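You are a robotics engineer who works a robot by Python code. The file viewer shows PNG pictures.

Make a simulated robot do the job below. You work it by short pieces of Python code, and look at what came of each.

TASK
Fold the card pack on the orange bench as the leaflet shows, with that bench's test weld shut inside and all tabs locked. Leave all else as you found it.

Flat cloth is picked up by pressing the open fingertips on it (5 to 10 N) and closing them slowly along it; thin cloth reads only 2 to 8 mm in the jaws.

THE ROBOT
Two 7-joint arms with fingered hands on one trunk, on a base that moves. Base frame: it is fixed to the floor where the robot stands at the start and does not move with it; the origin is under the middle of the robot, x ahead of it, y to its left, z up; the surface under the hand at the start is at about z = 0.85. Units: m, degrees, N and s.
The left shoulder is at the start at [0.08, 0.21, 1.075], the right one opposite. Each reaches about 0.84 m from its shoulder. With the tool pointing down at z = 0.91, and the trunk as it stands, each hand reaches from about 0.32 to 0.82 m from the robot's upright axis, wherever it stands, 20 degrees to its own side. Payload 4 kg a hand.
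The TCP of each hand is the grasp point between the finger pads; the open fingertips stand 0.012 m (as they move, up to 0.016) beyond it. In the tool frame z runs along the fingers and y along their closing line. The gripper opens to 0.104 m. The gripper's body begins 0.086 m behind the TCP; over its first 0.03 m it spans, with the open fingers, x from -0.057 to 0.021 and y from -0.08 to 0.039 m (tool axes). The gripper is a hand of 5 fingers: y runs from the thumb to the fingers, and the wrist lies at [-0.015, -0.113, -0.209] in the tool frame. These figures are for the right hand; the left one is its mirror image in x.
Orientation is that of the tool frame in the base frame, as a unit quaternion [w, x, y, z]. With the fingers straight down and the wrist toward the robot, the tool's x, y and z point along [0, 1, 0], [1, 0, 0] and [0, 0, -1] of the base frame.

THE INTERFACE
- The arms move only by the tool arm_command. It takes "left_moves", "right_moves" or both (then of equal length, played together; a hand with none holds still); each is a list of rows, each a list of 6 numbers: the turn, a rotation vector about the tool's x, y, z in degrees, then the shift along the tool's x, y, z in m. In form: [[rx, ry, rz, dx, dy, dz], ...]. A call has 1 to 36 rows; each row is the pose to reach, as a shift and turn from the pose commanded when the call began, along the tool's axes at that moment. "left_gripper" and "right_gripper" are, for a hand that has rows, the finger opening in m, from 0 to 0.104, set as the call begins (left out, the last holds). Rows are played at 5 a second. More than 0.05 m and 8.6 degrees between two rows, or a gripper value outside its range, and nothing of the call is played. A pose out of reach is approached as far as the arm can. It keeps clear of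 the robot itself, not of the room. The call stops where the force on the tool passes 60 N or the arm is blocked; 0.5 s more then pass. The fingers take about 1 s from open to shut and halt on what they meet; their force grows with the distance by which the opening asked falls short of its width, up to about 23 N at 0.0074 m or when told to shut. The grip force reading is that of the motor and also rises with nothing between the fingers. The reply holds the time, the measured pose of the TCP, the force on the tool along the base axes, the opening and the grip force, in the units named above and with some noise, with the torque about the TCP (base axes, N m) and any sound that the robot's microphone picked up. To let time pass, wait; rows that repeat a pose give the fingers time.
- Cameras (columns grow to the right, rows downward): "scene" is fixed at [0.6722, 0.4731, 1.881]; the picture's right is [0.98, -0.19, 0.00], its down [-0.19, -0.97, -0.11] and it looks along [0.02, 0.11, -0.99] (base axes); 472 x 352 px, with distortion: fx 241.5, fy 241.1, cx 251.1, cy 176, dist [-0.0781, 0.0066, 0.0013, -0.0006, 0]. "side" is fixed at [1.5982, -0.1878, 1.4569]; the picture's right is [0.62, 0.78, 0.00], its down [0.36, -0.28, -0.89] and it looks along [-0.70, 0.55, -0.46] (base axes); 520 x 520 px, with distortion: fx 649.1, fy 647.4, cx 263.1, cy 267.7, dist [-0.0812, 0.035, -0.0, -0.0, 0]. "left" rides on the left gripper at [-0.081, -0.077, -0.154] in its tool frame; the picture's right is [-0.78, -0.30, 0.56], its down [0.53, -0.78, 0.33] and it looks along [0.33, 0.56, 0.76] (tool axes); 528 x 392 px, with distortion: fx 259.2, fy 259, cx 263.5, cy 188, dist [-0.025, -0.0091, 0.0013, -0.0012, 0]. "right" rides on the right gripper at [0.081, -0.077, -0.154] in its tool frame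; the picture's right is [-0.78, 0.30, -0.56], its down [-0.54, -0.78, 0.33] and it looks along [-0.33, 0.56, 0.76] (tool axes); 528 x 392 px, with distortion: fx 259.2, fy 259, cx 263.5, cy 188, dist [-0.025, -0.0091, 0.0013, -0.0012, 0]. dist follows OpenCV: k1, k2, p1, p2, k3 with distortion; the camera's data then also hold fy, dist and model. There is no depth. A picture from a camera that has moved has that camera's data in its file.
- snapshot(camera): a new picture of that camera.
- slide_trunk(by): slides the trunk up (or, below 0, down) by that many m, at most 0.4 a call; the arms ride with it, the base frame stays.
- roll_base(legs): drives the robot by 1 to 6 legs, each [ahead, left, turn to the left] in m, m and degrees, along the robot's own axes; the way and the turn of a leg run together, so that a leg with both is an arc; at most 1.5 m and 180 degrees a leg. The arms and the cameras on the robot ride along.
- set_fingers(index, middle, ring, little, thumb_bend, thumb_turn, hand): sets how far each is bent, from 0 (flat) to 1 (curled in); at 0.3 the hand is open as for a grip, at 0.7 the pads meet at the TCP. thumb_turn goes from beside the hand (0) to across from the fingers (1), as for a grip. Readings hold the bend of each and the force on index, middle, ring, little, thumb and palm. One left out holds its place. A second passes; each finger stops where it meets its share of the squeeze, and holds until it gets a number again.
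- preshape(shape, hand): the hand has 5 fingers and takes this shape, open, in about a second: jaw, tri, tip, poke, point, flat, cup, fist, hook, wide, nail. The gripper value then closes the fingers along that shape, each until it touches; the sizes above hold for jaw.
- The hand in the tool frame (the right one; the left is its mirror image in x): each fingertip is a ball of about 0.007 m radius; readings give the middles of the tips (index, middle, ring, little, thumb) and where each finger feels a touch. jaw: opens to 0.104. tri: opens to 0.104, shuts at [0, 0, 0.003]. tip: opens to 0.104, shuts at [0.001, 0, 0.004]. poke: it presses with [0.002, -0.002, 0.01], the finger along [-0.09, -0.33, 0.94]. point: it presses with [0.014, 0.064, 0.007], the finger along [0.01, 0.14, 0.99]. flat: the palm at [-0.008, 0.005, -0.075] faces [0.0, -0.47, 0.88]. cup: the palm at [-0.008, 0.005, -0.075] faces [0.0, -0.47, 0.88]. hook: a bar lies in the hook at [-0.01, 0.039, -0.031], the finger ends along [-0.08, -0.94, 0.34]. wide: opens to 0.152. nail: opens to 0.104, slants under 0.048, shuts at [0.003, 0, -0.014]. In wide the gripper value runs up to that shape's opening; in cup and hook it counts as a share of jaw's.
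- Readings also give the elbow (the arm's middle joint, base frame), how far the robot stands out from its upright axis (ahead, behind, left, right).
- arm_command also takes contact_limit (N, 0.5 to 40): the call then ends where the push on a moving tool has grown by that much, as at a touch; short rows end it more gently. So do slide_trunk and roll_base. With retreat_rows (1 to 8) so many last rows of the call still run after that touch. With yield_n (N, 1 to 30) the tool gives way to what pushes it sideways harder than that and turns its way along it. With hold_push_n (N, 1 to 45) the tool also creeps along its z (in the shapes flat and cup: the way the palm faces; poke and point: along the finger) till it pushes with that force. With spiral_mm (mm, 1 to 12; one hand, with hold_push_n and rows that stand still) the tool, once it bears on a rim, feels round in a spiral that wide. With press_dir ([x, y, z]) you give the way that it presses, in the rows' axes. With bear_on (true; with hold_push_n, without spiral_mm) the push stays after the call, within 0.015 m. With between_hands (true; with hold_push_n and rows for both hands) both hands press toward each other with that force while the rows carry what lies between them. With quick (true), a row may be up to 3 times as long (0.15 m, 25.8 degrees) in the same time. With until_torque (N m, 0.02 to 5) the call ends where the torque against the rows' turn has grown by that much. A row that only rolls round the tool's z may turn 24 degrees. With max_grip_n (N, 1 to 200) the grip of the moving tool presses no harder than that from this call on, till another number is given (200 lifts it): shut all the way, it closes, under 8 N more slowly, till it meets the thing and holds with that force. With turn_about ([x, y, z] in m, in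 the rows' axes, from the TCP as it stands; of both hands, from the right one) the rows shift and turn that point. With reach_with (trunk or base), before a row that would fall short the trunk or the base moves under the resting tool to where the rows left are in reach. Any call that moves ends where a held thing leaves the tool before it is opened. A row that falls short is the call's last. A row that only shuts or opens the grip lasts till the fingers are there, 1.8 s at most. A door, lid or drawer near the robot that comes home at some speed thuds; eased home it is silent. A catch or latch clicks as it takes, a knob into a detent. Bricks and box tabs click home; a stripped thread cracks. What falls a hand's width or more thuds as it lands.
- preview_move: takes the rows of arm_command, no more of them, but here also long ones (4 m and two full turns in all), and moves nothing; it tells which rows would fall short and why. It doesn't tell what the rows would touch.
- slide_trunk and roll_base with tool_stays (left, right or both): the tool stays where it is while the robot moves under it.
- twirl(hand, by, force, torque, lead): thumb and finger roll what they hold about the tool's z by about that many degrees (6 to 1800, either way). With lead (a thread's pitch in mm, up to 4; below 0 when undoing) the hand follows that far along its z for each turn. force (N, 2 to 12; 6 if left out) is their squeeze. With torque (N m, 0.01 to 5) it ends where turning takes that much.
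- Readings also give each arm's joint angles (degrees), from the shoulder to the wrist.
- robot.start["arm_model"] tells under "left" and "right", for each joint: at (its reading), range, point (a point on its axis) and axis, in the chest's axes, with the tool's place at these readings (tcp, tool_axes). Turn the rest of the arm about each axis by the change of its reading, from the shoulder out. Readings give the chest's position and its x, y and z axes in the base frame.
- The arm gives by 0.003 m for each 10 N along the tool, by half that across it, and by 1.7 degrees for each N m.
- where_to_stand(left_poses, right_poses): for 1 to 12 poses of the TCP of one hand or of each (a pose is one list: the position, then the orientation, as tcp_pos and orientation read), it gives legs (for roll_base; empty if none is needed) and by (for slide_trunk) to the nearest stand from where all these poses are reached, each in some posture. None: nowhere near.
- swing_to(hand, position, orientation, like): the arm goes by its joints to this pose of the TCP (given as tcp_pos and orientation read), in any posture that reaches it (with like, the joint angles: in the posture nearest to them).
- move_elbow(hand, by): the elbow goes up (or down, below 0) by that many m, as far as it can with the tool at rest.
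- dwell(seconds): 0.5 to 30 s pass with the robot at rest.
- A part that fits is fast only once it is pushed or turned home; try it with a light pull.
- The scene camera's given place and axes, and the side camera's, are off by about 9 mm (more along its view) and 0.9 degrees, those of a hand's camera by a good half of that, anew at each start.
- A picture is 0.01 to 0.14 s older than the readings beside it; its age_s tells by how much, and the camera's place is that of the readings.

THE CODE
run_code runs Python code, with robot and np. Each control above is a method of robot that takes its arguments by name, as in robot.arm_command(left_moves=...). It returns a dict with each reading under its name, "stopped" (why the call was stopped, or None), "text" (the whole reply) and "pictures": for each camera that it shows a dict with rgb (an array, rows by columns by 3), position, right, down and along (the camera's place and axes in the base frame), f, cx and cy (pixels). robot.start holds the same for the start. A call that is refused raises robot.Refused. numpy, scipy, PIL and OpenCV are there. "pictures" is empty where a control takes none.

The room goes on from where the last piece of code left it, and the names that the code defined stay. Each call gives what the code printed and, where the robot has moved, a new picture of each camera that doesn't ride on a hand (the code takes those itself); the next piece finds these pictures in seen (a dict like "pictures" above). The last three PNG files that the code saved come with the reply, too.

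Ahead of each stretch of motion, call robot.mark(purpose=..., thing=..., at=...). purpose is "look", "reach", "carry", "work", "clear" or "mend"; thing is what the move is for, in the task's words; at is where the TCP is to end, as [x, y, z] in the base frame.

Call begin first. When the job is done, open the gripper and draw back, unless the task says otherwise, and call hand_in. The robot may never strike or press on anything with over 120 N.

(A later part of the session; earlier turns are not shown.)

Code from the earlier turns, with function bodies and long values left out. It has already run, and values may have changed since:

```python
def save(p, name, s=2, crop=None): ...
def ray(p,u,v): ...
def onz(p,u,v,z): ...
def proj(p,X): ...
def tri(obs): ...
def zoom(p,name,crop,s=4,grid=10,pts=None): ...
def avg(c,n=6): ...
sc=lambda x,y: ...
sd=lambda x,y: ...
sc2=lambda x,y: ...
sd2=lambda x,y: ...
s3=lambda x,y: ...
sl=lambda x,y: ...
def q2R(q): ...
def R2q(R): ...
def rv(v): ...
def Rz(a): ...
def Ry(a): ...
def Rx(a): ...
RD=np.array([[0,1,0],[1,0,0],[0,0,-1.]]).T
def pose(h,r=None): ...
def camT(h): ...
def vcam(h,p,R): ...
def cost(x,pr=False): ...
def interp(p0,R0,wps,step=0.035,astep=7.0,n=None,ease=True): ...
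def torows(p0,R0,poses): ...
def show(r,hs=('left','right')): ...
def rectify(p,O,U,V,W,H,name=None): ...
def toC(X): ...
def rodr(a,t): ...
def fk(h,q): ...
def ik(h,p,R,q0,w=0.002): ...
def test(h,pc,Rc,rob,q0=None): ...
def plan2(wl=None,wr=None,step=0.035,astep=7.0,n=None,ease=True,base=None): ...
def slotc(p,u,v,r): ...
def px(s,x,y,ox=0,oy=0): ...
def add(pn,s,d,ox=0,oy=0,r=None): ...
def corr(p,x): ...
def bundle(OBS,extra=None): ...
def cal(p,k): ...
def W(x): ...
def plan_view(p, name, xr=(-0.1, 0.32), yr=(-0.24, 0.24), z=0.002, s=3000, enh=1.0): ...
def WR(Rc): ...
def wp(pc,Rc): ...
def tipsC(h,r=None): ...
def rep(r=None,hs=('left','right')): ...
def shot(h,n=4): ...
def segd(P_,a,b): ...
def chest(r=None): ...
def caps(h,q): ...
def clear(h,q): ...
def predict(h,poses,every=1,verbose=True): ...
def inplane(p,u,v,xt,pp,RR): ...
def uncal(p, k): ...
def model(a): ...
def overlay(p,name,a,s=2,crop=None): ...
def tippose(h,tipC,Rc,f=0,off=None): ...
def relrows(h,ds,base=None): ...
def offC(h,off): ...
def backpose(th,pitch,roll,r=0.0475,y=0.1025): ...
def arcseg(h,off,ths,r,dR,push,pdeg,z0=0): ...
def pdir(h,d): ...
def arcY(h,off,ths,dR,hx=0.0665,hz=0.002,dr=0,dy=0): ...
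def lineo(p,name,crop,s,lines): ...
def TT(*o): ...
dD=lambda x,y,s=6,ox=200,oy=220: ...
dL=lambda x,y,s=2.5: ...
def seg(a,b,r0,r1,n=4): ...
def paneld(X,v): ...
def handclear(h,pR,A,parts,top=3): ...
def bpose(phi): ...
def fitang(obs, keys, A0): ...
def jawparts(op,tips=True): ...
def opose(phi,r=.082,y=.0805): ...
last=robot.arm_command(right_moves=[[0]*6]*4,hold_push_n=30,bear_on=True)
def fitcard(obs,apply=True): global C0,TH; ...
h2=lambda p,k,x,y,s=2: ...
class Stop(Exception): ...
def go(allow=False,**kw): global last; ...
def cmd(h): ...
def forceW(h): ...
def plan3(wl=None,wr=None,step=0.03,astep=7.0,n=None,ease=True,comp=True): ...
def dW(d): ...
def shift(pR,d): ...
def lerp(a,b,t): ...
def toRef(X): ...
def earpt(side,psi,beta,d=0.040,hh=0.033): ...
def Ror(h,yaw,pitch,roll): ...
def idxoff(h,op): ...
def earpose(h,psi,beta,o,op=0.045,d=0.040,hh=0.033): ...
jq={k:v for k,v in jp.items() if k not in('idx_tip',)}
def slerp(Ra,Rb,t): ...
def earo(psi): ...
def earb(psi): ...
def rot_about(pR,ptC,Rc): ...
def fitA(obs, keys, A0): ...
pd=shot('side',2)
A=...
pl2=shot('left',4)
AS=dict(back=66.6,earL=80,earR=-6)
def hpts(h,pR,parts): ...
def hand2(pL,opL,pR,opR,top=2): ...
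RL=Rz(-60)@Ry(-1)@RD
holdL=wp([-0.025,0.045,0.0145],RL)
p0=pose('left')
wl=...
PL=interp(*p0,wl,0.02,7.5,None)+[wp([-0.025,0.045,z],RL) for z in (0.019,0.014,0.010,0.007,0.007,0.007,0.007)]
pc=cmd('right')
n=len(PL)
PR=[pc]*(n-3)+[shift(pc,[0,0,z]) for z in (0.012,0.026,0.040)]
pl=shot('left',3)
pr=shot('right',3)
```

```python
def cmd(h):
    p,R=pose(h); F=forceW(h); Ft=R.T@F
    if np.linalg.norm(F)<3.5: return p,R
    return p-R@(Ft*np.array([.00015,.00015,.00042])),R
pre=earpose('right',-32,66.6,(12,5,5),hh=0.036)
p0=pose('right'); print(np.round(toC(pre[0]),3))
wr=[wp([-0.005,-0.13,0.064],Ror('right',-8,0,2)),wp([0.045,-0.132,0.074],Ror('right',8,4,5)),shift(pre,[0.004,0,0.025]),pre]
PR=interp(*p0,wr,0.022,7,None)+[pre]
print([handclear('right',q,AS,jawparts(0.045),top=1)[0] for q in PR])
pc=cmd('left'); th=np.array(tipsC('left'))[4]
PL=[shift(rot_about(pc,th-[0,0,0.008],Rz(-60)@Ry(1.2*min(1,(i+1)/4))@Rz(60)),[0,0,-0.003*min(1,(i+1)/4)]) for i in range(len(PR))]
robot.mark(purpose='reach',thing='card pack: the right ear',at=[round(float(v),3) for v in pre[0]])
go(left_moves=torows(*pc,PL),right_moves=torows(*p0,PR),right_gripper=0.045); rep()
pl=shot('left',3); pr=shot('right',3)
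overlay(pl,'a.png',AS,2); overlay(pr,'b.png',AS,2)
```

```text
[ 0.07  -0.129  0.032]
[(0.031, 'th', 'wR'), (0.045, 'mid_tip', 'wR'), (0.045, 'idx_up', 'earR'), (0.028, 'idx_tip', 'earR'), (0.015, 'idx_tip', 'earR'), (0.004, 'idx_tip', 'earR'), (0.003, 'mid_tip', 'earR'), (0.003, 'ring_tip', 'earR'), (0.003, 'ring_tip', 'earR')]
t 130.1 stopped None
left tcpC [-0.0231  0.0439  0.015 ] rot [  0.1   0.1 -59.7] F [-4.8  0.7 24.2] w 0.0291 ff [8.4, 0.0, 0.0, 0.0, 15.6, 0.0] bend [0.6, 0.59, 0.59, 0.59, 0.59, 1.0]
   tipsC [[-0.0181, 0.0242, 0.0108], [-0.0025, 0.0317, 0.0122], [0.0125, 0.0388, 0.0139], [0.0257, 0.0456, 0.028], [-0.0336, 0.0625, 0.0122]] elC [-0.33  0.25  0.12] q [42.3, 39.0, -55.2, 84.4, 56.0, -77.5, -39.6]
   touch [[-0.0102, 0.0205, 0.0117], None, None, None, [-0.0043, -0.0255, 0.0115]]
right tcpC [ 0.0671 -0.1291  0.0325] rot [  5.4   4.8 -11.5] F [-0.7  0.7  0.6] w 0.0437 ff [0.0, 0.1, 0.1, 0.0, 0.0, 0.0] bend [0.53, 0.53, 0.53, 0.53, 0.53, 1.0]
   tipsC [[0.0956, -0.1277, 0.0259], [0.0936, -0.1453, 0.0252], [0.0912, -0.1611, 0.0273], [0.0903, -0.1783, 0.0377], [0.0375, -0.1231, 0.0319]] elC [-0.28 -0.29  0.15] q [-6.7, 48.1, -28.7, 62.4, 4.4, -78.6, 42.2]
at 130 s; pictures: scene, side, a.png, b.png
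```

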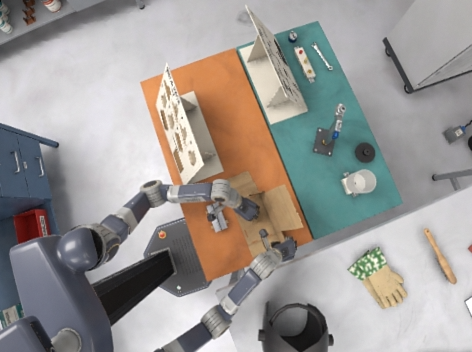

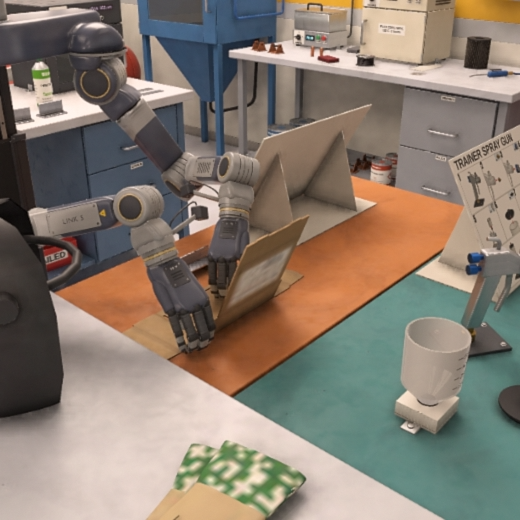

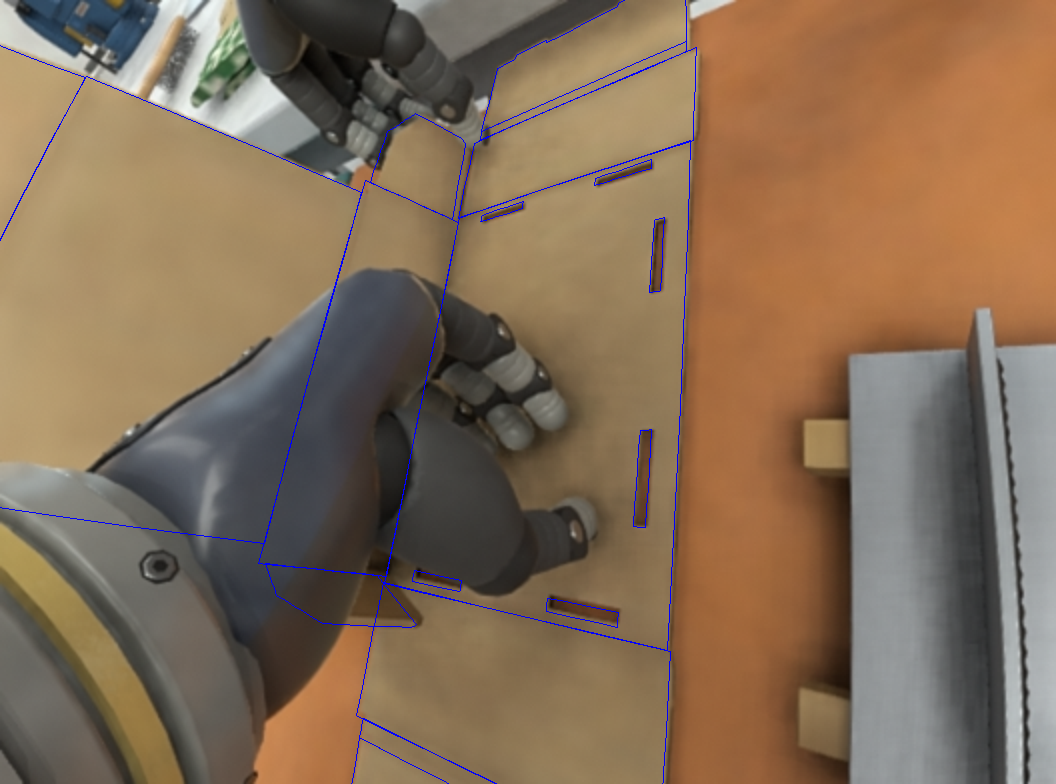

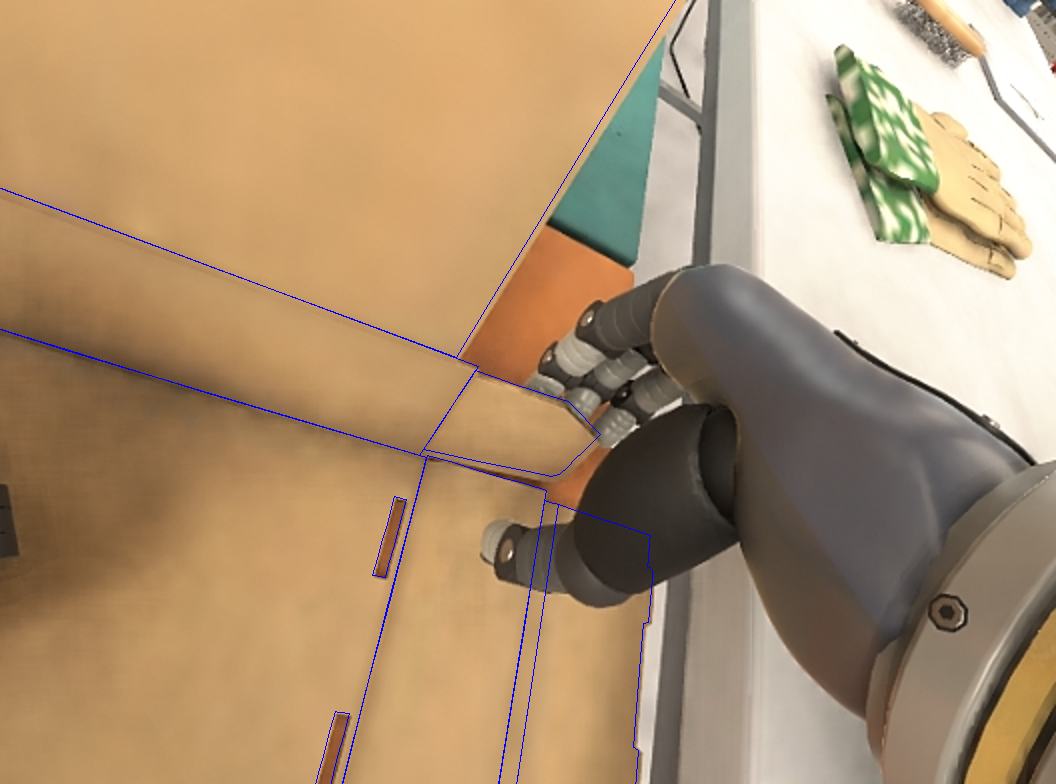

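```python
def earb2(psi): return float(np.interp(psi,[-25,-10,5,30,60,90,147],[70,84,91,91,86,81,68]))
psis=[-22,-12,0,14,29,44,59,74,89,104,118,130,140,147,147,147]
PR=[earpose('right',a,earb2(a),earo(a),hh=0.032) for a in psis]
print(handclear('right',PR[-1],dict(back=66,earR=160),jq,top=3), hand2(pose('left'),0.029,PR[-1],0.045))
robot.mark(purpose='work',thing='card pack: fold the right ear in',at=[round(float(v),3) for v in PR[-1][0]])
go(right_moves=torows(*pose('right'),PR)); rep()
pl=shot('left',3); pr=shot('right',3); pd=shot('side',2)
A=dict(back=64,earL=80,earR=158)
overlay(pl,'a.png',A,2); overlay(pr,'b.png',A,2); overlay(pd,'c.png',A,3,(60,140,360,400))
```

```text
[(0.006, 'idx_up', 'earR'), (0.012, 'mid_tip', 'earR'), (0.015, 'mid_up', 'earR')] [(0.028, 'idx_up', 'th'), (0.038, 'mid_up', 'th')]
t 133.7 stopped None
left tcpC [-0.0232  0.0442  0.0155] rot [ -0.1  -0.2 -59.9] F [-4.9  2.1 25. ] w 0.0261 ff [11.6, 0.1, 0.0, 0.0, 13.2, 0.0] bend [0.59, 0.59, 0.59, 0.59, 0.6, 1.0]
   tipsC [[-0.0181, 0.0244, 0.0114], [-0.0026, 0.0319, 0.0128], [0.0125, 0.0389, 0.0145], [0.0256, 0.0457, 0.0286], [-0.0336, 0.0627, 0.0126]] elC [-0.33  0.25  0.12] q [42.4, 38.8, -55.2, 84.2, 56.1, -77.3, -39.9]
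   touch [[-0.0099, 0.0213, 0.012], None, None, None, [-0.0037, -0.0254, 0.0119]]
right tcpC [ 0.0308 -0.054   0.041 ] rot [ 13.5  -3.4 -25.9] F [-1.9  0.4 -0.2] w 0.0451 ff [0.6, 0.0, 0.0, 0.0, 0.0, 0.0] bend [0.53, 0.53, 0.53, 0.53, 0.53, 1.0]
   tipsC [[0.0597, -0.0611, 0.0388], [0.0532, -0.0759, 0.035], [0.0467, -0.0906, 0.0347], [0.0398, -0.1079, 0.0425], [0.0041, -0.0403, 0.0375]] elC [-0.3  -0.26  0.13] q [-16.1, 42.4, -31.1, 70.6, -9.0, -81.9, 71.6]
   touch [[0.0098, 0.0368, 0.0063], None, None, None, None]
at 134 s; pictures: scene, side, a.png, b.png, c.png
```

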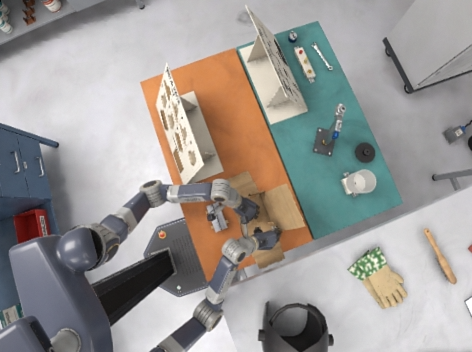

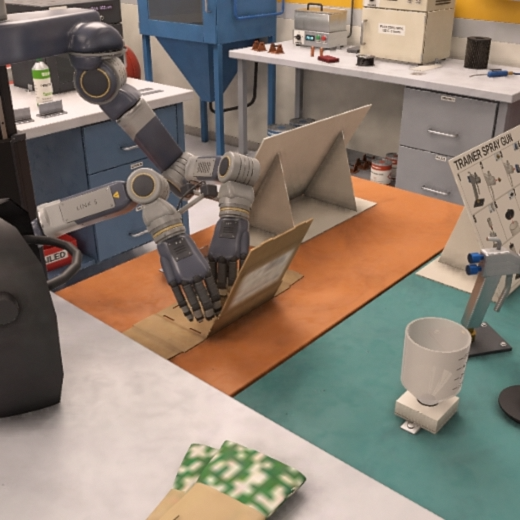

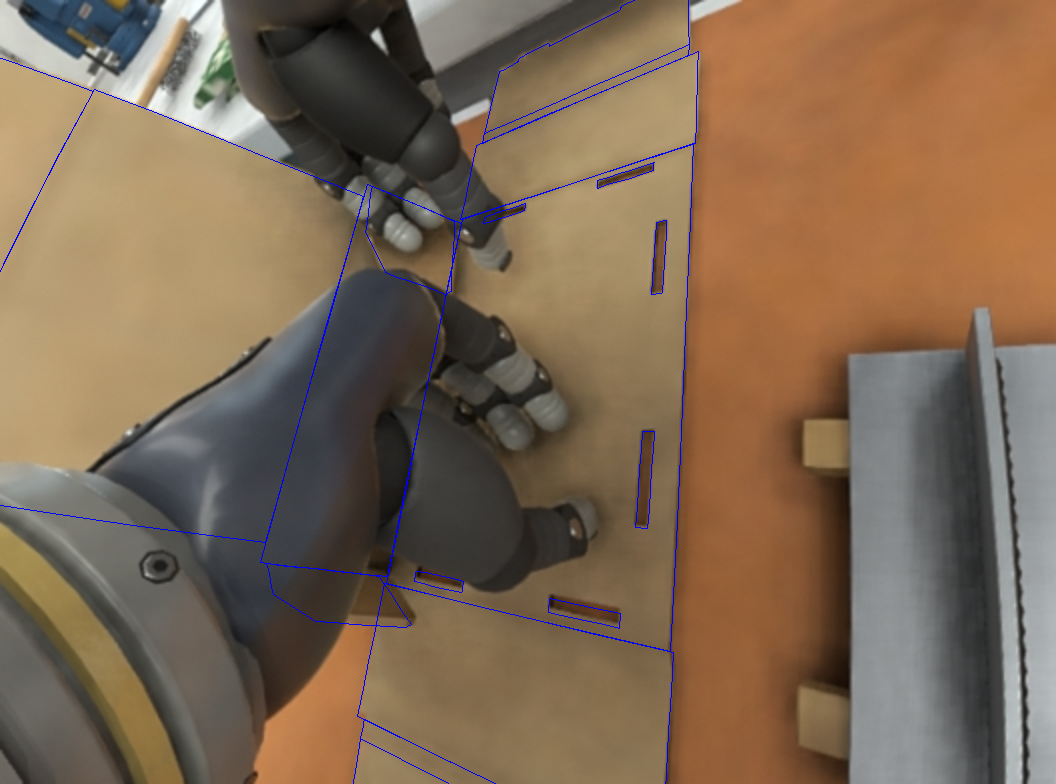

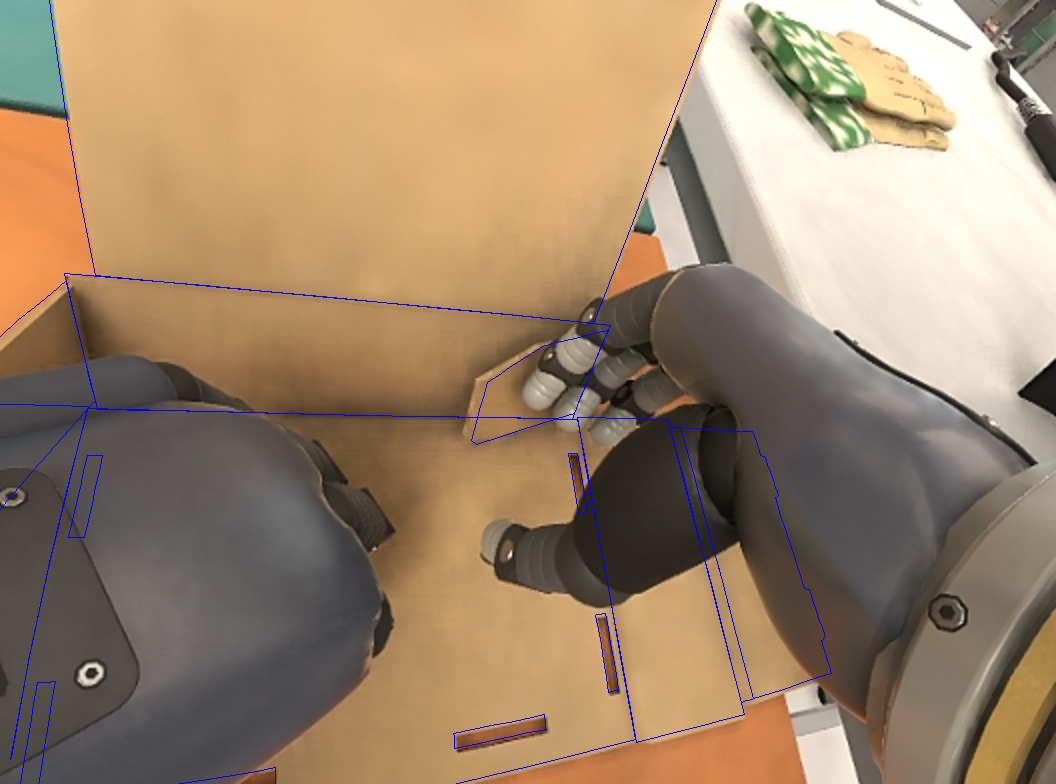

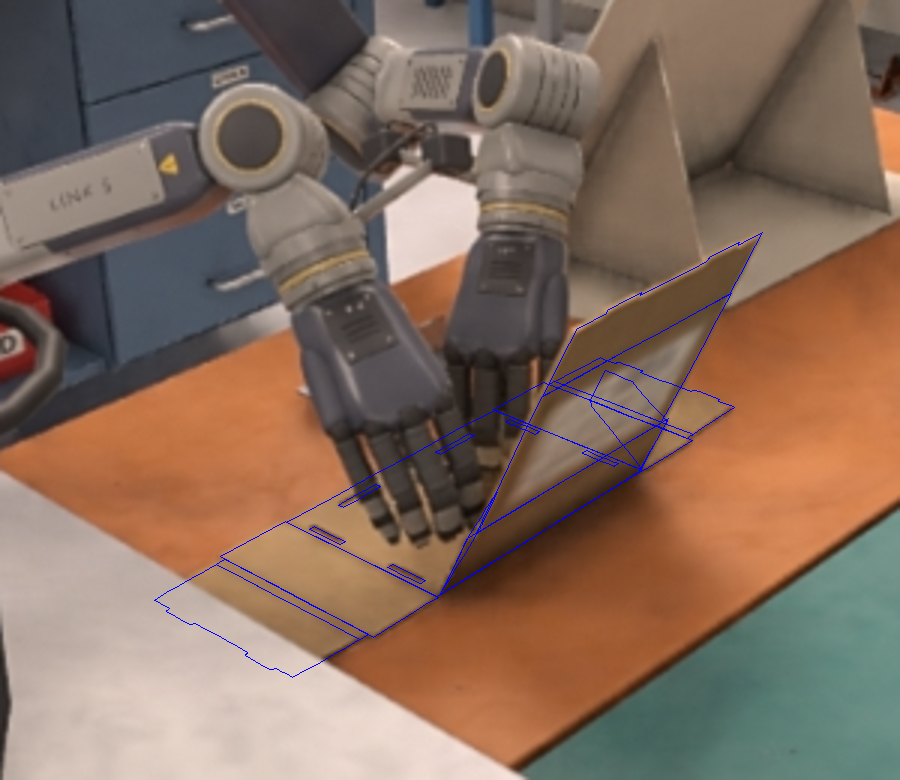

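```python
pb=[(141,76),(131,86),(119,92),(106,94),(92,94),(78,92),(64,88),(54,86)]
PR=[earpose('right',a,b,earo(max(a,95)),hh=0.028,d=0.038) for a,b in pb]
go(right_moves=torows(*pose('right'),PR)); rep()
pl=shot('left',3); pr=shot('right',3); pd=shot('side',2)
A=dict(back=76,earL=80,earR=85)
overlay(pl,'a.png',A,2); overlay(pr,'b.png',A,2); overlay(pd,'c.png',A,3,(60,140,360,400))
```

```text
t 135.9 stopped None
left tcpC [-0.0233  0.0421  0.014 ] rot [ -0.3  -0.8 -60. ] F [ 0.2 -1.9 21.2] w 0.0279 ff [12.3, 0.8, 0.0, 0.0, 7.9, 0.1] bend [0.61, 0.59, 0.59, 0.59, 0.59, 1.0]
   tipsC [[-0.0191, 0.0222, 0.0099], [-0.0027, 0.0282, 0.0101], [0.0123, 0.0369, 0.0133], [0.0254, 0.0437, 0.0275], [-0.0326, 0.0589, 0.0119]] elC [-0.33  0.25  0.12] q [42.5, 38.6, -55.1, 84.4, 56.4, -76.9, -40.3]
   touch [[-0.0099, 0.02, 0.0122], [0.006, 0.0206, 0.0113], None, None, [-0.0046, -0.0221, 0.0113]]
right tcpC [ 0.0081 -0.1117  0.0335] rot [ 13.   -2.  -24.2] F [-0.4 -0.1  0.5] w 0.0451 ff [0.1, 0.0, 0.0, 0.0, 0.0, 0.0] bend [0.53, 0.53, 0.53, 0.53, 0.53, 1.0]
   tipsC [[0.0372, -0.1179, 0.0307], [0.0311, -0.1329, 0.0271], [0.025, -0.1478, 0.027], [0.019, -0.1652, 0.035], [-0.019, -0.0989, 0.0306]] elC [-0.33 -0.29  0.11] q [-6.8, 34.2, -31.8, 82.7, -7.6, -83.2, 62.9]
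at 136 s; pictures: scene, side, a.png, b.png, c.png
```

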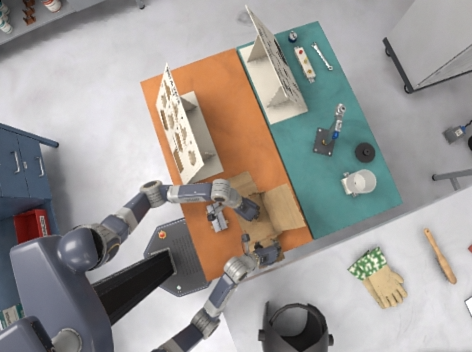

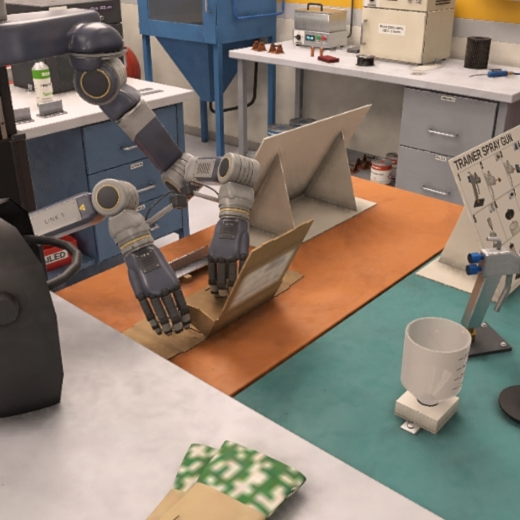

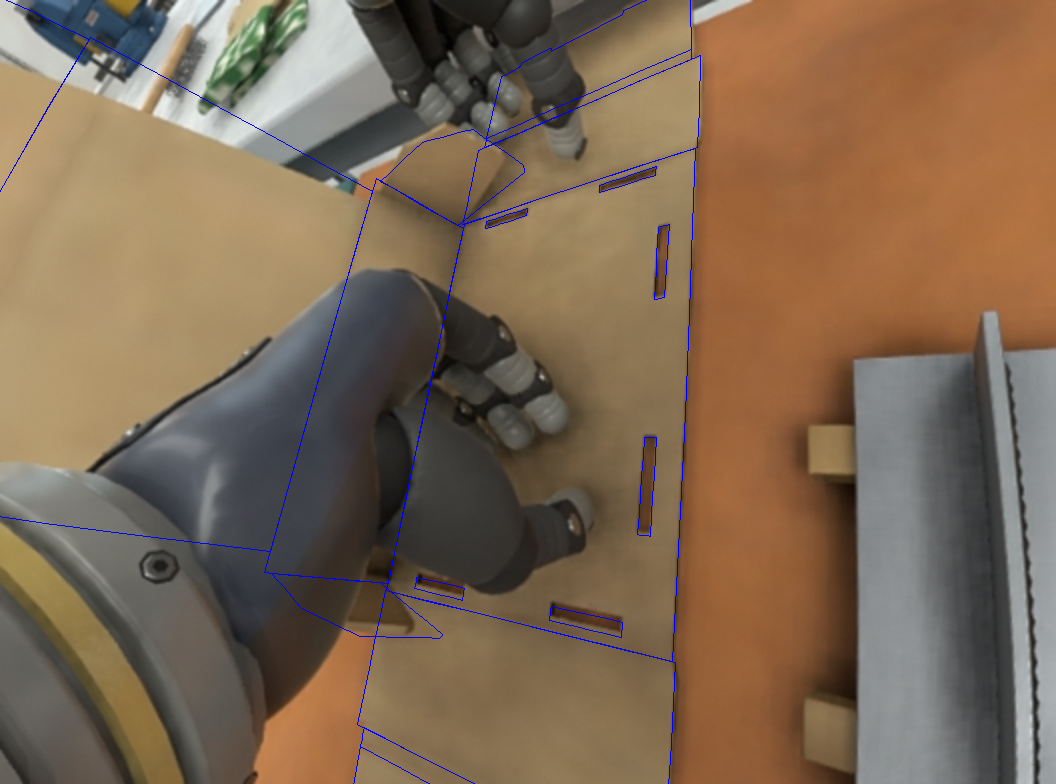

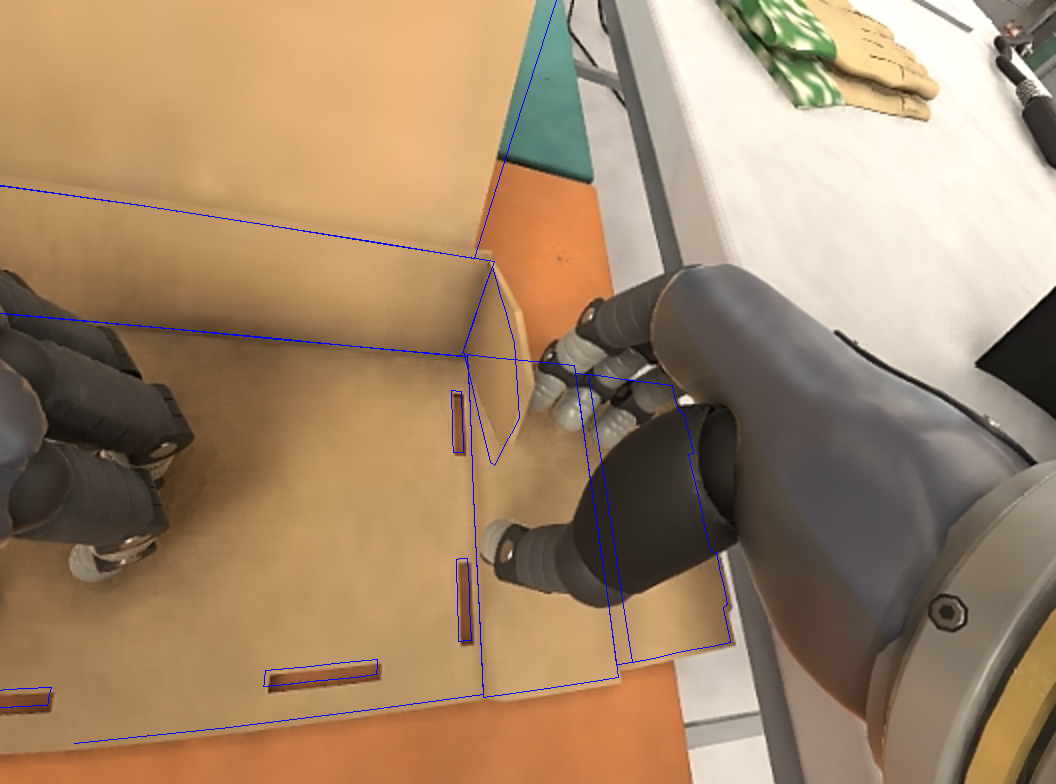

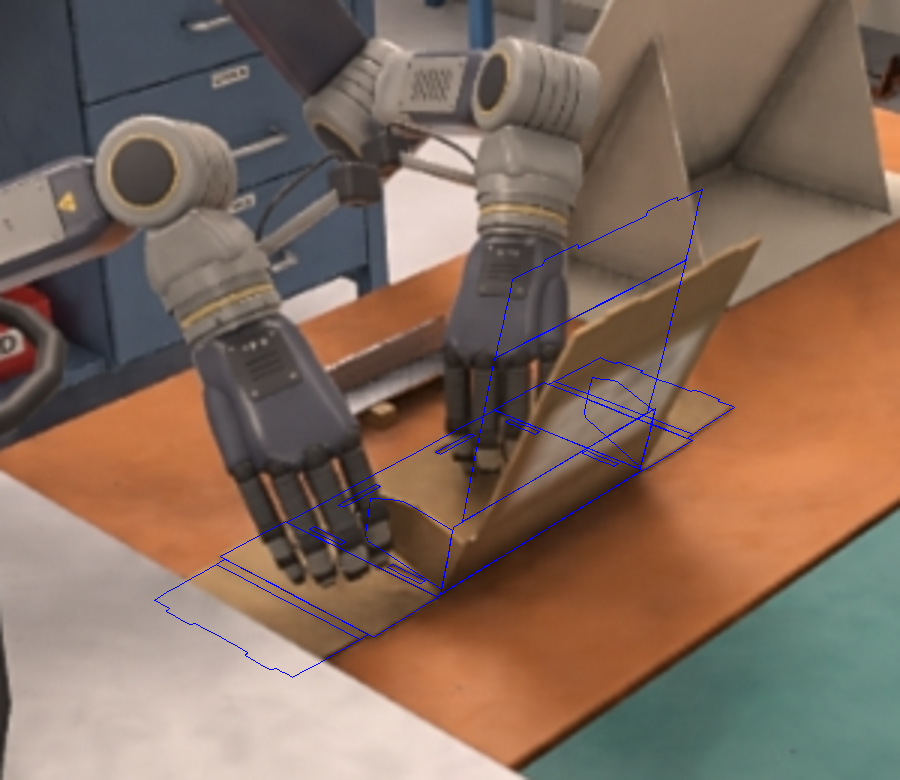

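```python
AS=fitA([(pd,'flap',1,60+573/3-.5,140+331/3-.5),(pd,'flap',10,60+760/3-.5,140+238/3-.5),(pr,'earR',4,497/2-.5,457/2-.5)],['back','earR'],dict(back=64,earL=80,earR=84))
for nm,px,z in (('bench',(675,662),0),('bench',(690,770),0),('bench',(600,205),0),('bench',(612,290),0)):
    X=onz(pr,(px[0]/2-.5,px[1]/2-.5),0.8003) if False else None
import inspect; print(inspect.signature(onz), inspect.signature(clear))
def e2(a): return np.array([np.cos(np.radians(a)),np.sin(np.radians(a))])
def wallpt(sg,X,th,al,s,n,f1=0.5):
    q=np.array([0.098,0.001])+0.054*e2(th)+0.007*e2(th+al*f1)+s*e2(th+al)+n*e2(th+al-90)
    return np.array([X,sg*q[0],q[1]])
def Rw(h,lean,yaw,pitch=0,roll=0):
    s=1 if h=='right' else -1
    return Ry(-lean)@Rx(s*roll)@Rz(s*yaw)@Ry(pitch)@RD
def thoff(op): return np.array([0,-op/2-0.0075,0.003])
def ptpose(p,R,off): return wp(np.array(p)-R@off,R)
def envclear(h,pR,op,top=2,parts=None):
    out=[]
    for k,c,r in hpts(h,pR,parts or jawparts(op)):
        q=toRef(c)
        def box(lo,hi): return float(np.linalg.norm(np.maximum(0,np.maximum(np.array(lo)-q,q-np.array(hi)))))-r
        out+=[(round(box([-.24,-1,.02],[1,-.213,.05]),3),k,'white'),(round(box([-.22,-.168,-.04],[.22,.6,0]),3),k,'bench'),(round(box([-.04,-.6,.05],[.3,-.285,.32]),3),k,'helmet')]
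    out.sort(); res=[]
    for e in out:
        if all(e[1:]!=o[1:] for o in res): res.append(e)
        if len(res)==top: break
    return res
def ang(side,th,al,f1=.5): 
    A=dict(AS); A.update({'w'+side:th,'s'+side:al*f1,'i'+side:al*(1-f1)}); return A
seq=[(0,-0.080,0.018,25,.07),(0,-0.060,0.018,25,.07),(10,-0.055,0.015,27,.07),(25,-0.050,0.013,35,.07),(45,-0.044,0.012,52,.07),(60,-0.04,0.011,66,.035),(75,-0.037,0.010,80,.035),(86,-0.035,0.0095,88,.035)]
P=[]
for th,X,n_,yw,op in seq:
    lean=30-10*th/86
    q=ptpose(wallpt(-1,X,th,min(8,th/2),0.039,n_),Rw('right',lean,yw),thoff(op)); P.append(q)
    print(th,handclear('right',q,ang('R',th,min(8,th/2)),jawparts(op),top=2),envclear('right',q,op),hand2(pose('left'),.028,q,op,1))
_=predict('right',P,1)
```

```text
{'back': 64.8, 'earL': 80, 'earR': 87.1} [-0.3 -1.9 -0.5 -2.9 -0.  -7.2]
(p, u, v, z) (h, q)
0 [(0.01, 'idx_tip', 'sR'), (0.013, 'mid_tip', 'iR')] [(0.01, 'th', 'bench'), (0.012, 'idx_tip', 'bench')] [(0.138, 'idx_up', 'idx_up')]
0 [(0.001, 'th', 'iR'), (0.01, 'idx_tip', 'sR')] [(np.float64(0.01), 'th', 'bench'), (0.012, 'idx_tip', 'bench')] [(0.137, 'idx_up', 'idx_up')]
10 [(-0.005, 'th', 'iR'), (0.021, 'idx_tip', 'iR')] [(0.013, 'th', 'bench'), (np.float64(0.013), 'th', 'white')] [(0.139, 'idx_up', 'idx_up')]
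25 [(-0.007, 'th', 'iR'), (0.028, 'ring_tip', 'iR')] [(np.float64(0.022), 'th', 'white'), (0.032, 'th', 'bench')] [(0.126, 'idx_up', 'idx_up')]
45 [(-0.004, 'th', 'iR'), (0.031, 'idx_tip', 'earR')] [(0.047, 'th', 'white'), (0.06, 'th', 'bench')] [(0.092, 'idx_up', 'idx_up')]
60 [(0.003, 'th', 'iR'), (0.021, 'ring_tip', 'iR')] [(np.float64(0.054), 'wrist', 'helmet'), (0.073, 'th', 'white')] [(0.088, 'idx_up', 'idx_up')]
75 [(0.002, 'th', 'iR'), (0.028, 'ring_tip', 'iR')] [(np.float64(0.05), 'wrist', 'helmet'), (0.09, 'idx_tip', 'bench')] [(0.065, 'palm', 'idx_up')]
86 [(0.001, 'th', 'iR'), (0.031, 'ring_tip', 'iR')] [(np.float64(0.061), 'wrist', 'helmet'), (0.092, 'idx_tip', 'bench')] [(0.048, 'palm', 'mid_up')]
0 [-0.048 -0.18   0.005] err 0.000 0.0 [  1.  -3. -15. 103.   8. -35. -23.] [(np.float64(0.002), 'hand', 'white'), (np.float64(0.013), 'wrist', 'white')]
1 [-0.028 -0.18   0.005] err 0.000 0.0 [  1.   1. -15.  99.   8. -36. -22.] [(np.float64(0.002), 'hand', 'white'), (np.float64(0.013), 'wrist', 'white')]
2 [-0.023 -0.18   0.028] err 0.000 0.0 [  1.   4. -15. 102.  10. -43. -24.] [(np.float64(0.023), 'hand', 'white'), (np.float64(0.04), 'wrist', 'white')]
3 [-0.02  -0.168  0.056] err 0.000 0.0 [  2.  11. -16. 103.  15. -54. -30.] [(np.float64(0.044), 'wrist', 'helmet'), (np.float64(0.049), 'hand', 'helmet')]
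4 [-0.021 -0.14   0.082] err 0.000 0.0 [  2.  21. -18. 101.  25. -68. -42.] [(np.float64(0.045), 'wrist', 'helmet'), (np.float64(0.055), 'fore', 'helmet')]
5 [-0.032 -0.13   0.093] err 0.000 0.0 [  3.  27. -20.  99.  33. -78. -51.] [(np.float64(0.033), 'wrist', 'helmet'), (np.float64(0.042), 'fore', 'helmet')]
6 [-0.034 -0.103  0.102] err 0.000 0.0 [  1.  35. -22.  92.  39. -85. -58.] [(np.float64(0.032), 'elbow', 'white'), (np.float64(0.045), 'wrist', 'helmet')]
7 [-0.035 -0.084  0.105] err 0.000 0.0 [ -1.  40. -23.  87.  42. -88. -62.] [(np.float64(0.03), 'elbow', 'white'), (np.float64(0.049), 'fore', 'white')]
at 136 s; pictures: none, as the robot has not moved
```

```python
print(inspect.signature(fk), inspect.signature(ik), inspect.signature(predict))
am=robot.start['arm_model']['right']; print({k:(v if k!='joints' else None) for k,v in am.items()} if isinstance(am,dict) else am)
print([j['range'] for j in am['joints']] if 'joints' in am else '')
print(last['chest position'], last['chest axes'])
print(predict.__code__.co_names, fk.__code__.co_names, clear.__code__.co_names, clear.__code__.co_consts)
```

```text
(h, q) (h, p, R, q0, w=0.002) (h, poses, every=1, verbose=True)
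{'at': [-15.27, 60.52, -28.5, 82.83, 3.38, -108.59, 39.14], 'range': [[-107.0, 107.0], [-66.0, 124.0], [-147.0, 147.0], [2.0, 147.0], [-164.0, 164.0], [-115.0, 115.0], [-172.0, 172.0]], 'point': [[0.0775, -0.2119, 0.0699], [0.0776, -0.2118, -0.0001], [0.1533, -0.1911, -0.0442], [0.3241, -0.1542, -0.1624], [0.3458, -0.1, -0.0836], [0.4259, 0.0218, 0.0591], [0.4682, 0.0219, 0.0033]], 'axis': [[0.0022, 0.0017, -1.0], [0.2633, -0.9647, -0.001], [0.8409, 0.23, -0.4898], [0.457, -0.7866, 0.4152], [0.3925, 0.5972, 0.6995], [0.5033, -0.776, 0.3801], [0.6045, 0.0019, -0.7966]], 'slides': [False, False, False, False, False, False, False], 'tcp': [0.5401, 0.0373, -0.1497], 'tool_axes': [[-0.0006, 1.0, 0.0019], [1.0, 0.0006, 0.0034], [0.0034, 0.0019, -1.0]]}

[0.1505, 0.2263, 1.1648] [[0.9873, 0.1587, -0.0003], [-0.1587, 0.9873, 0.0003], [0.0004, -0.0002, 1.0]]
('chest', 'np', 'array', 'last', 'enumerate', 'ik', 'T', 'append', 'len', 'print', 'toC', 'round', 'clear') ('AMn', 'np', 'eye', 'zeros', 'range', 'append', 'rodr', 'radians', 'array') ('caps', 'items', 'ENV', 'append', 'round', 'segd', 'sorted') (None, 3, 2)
at 136 s; pictures: none, as the robot has not moved
```

```python
for px in ((675,662),(690,770),(600,205),(612,290)):
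    print('bench',np.round(toC(onz(pr,px[0]/2-.5,px[1]/2-.5,0.8003)),4))
for px in ((732,643),(620,668),(620,681),(484,698)):
    print('card',np.round(toC(onz(pr,px[0]/2-.5,px[1]/2-.5,0.8023)),4))
_=fitcard([h2(pr,'R1',464,602),h2(pr,'R2',458,423),h2(pr,'FR',323,678)],apply=False)
zoom(pr,'a.png',(270,250,450,392),6,grid=20)
```

```text
bench [-0.0653 -0.1802  0.    ]
bench [-0.1022 -0.1783  0.    ]
bench [ 0.1844 -0.1877  0.    ]
bench [ 0.1195 -0.1842  0.    ]
card [-0.0613 -0.2095  0.002 ]
card [-0.0643 -0.1532  0.002 ]
card [-0.0687 -0.1524  0.002 ]
card [-0.0676 -0.0982  0.002 ]
card moved [-0.0012 -0.0002  0.0607] res [ 0.  -0.  -0.1  0.2  0.  -0.1]
at 136 s; pictures: a.png
```

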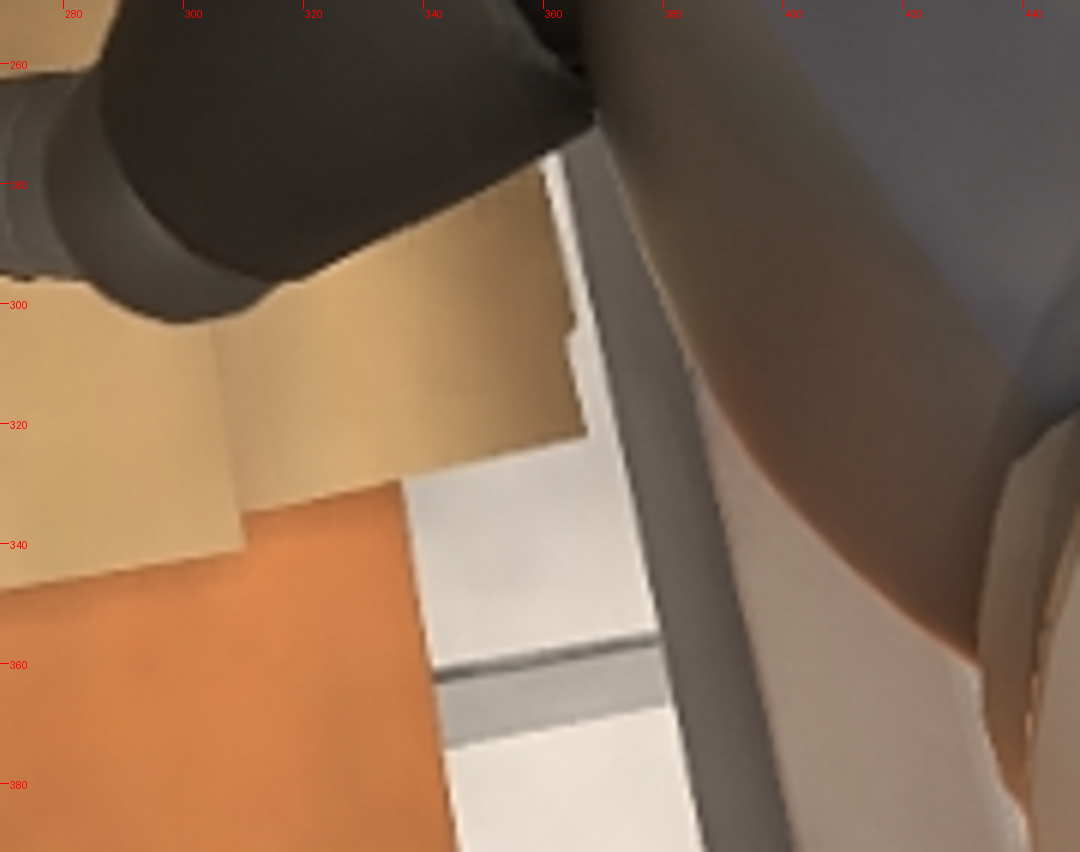

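```python
_=fitcard([h2(pr,'R1',464,602),h2(pr,'R2',458,423),h2(pr,'FR',323,678)])
AS=dict(back=64.8,earL=80,earR=84)
OP=0.072; Rin=Rw('right',26,20)
p0=pose('right')
wr=[ptpose([-0.06,-0.160,0.036],Rw('right',13,0,0,6),thoff(OP)),ptpose([-0.083,-0.195,0.016],Rw('right',25,19),thoff(OP)),ptpose([-0.080,-0.197,-0.016],Rin,thoff(OP))]
PR=interp(*p0,wr,0.02,7,None); PR+=[PR[-1]]
for q in PR: print(handclear('right',q,AS,jawparts(OP),top=1),envclear('right',q,OP))
_=predict('right',PR,4)
```

```text
card moved [-0.0012 -0.0002  0.0607] res [ 0.  -0.  -0.1  0.2  0.  -0.1]
C0 [0.6732 0.4217 0.8003] TH 12.486903076056311
[(0.02, 'mid_tip', 'wR')] [(0.022, 'mid_tip', 'bench'), (0.023, 'ring_tip', 'bench')]
[(0.023, 'th', 'wR')] [(0.025, 'th', 'bench'), (0.029, 'mid_tip', 'bench')]
[(0.024, 'th', 'wR')] [(0.026, 'th', 'bench'), (0.027, 'little_tip', 'white')]
[(0.025, 'th', 'wR')] [(0.021, 'little_tip', 'white'), (0.027, 'th', 'bench')]
[(0.023, 'th', 'iR')] [(0.02, 'little_tip', 'white'), (0.025, 'th', 'bench')]
[(0.018, 'th', 'iR')] [(0.019, 'th', 'bench'), (0.02, 'little_tip', 'white')]
[(0.016, 'th', 'iR')] [(0.014, 'th', 'bench'), (0.02, 'little_tip', 'white')]
[(0.017, 'th', 'iR')] [(0.013, 'th', 'bench'), (0.019, 'little_tip', 'white')]
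[(0.013, 'th', 'iR')] [(0.009, 'th', 'bench'), (0.011, 'little_tip', 'white')]
[(0.009, 'idx_tip', 'iR')] [(np.float64(0.01), 'th', 'bench'), (0.011, 'idx_tip', 'bench')]
[(0.009, 'idx_tip', 'iR')] [(np.float64(0.01), 'th', 'bench'), (0.011, 'idx_tip', 'bench')]
3 [-0.015 -0.154  0.047] err 0.000 0.0 [  7.  22. -36.  98.  -6. -71.  34.] [(np.float64(0.054), 'hand', 'white'), (np.float64(0.06), 'fore', 'white')]
7 [-0.047 -0.181  0.034] err 0.000 0.0 [ 19.   2. -36. 107.  -1. -48.  -7.] [(np.float64(0.03), 'hand', 'white'), (np.float64(0.052), 'wrist', 'white')]
10 [-0.045 -0.182  0.005] err 0.000 0.0 [ 20.  -1. -35. 103.   1. -40. -12.] [(np.float64(0.003), 'hand', 'white'), (np.float64(0.02), 'wrist', 'white')]
at 136 s; pictures: none, as the robot has not moved
```

```python
Rin=Rw('right',26,25)
wr=[ptpose([-0.06,-0.158,0.038],Rw('right',13,3,0,6),thoff(OP)),ptpose([-0.083,-0.194,0.018],Rw('right',25,24),thoff(OP)),ptpose([-0.080,-0.197,-0.015],Rin,thoff(OP))]
PR=interp(*p0,wr,0.018,7,None); PR+=[PR[-1]]
print(envclear('right',PR[-1],OP,5))
robot.mark(purpose='reach',thing='card pack: under the right side flap',at=[round(float(v),3) for v in PR[-1][0]])
go(right_moves=torows(*p0,PR),right_gripper=OP); rep()
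pl=shot('left',3); pr=shot('right',3)
overlay(pl,'a.png',AS,2); overlay(pr,'b.png',AS,2)
```

```text
[(0.01, 'idx_tip', 'bench'), (np.float64(0.01), 'th', 'bench'), (0.013, 'mid_tip', 'bench'), (np.float64(0.016), 'th', 'white'), (0.019, 'little_tip', 'white')]
t 139.4 stopped None
left tcpC [-0.0215  0.0423  0.0145] rot [  0.2  -0.1 -59.7] F [ 0.1 -3.4 22. ] w 0.0295 ff [5.6, 0.0, 0.0, 0.0, 16.7, 0.1] bend [0.58, 0.59, 0.59, 0.59, 0.59, 1.0]
   tipsC [[-0.0158, 0.02, 0.0107], [-0.0014, 0.0301, 0.0107], [0.0142, 0.0372, 0.0135], [0.0273, 0.044, 0.0277], [-0.0332, 0.0619, 0.012]] elC [-0.33  0.25  0.12] q [42.1, 39.1, -55.2, 84.2, 55.9, -77.2, -39.4]
   touch [[-0.0103, 0.023, 0.0118], None, None, None, [-0.0038, -0.0259, 0.0119]]
right tcpC [-0.0481 -0.1763  0.0045] rot [ -5.5 -25.5  24.1] F [-0.  -0.2  0.6] w 0.0716 ff [0.0, 0.0, 0.0, 0.0, 0.1, 0.0] bend [0.43, 0.42, 0.43, 0.44, 0.43, 0.99]
   tipsC [[-0.0134, -0.1526, 0.0173], [-0.0072, -0.1683, 0.0202], [-0.0021, -0.183, 0.0254], [-0.002, -0.1964, 0.0412], [-0.0825, -0.1945, -0.0156]] elC [-0.51 -0.29  0.06] q [22.2, -0.8, -37.0, 103.5, 6.4, -41.9, -19.6]
at 139 s; pictures: scene, side, a.png, b.png
```

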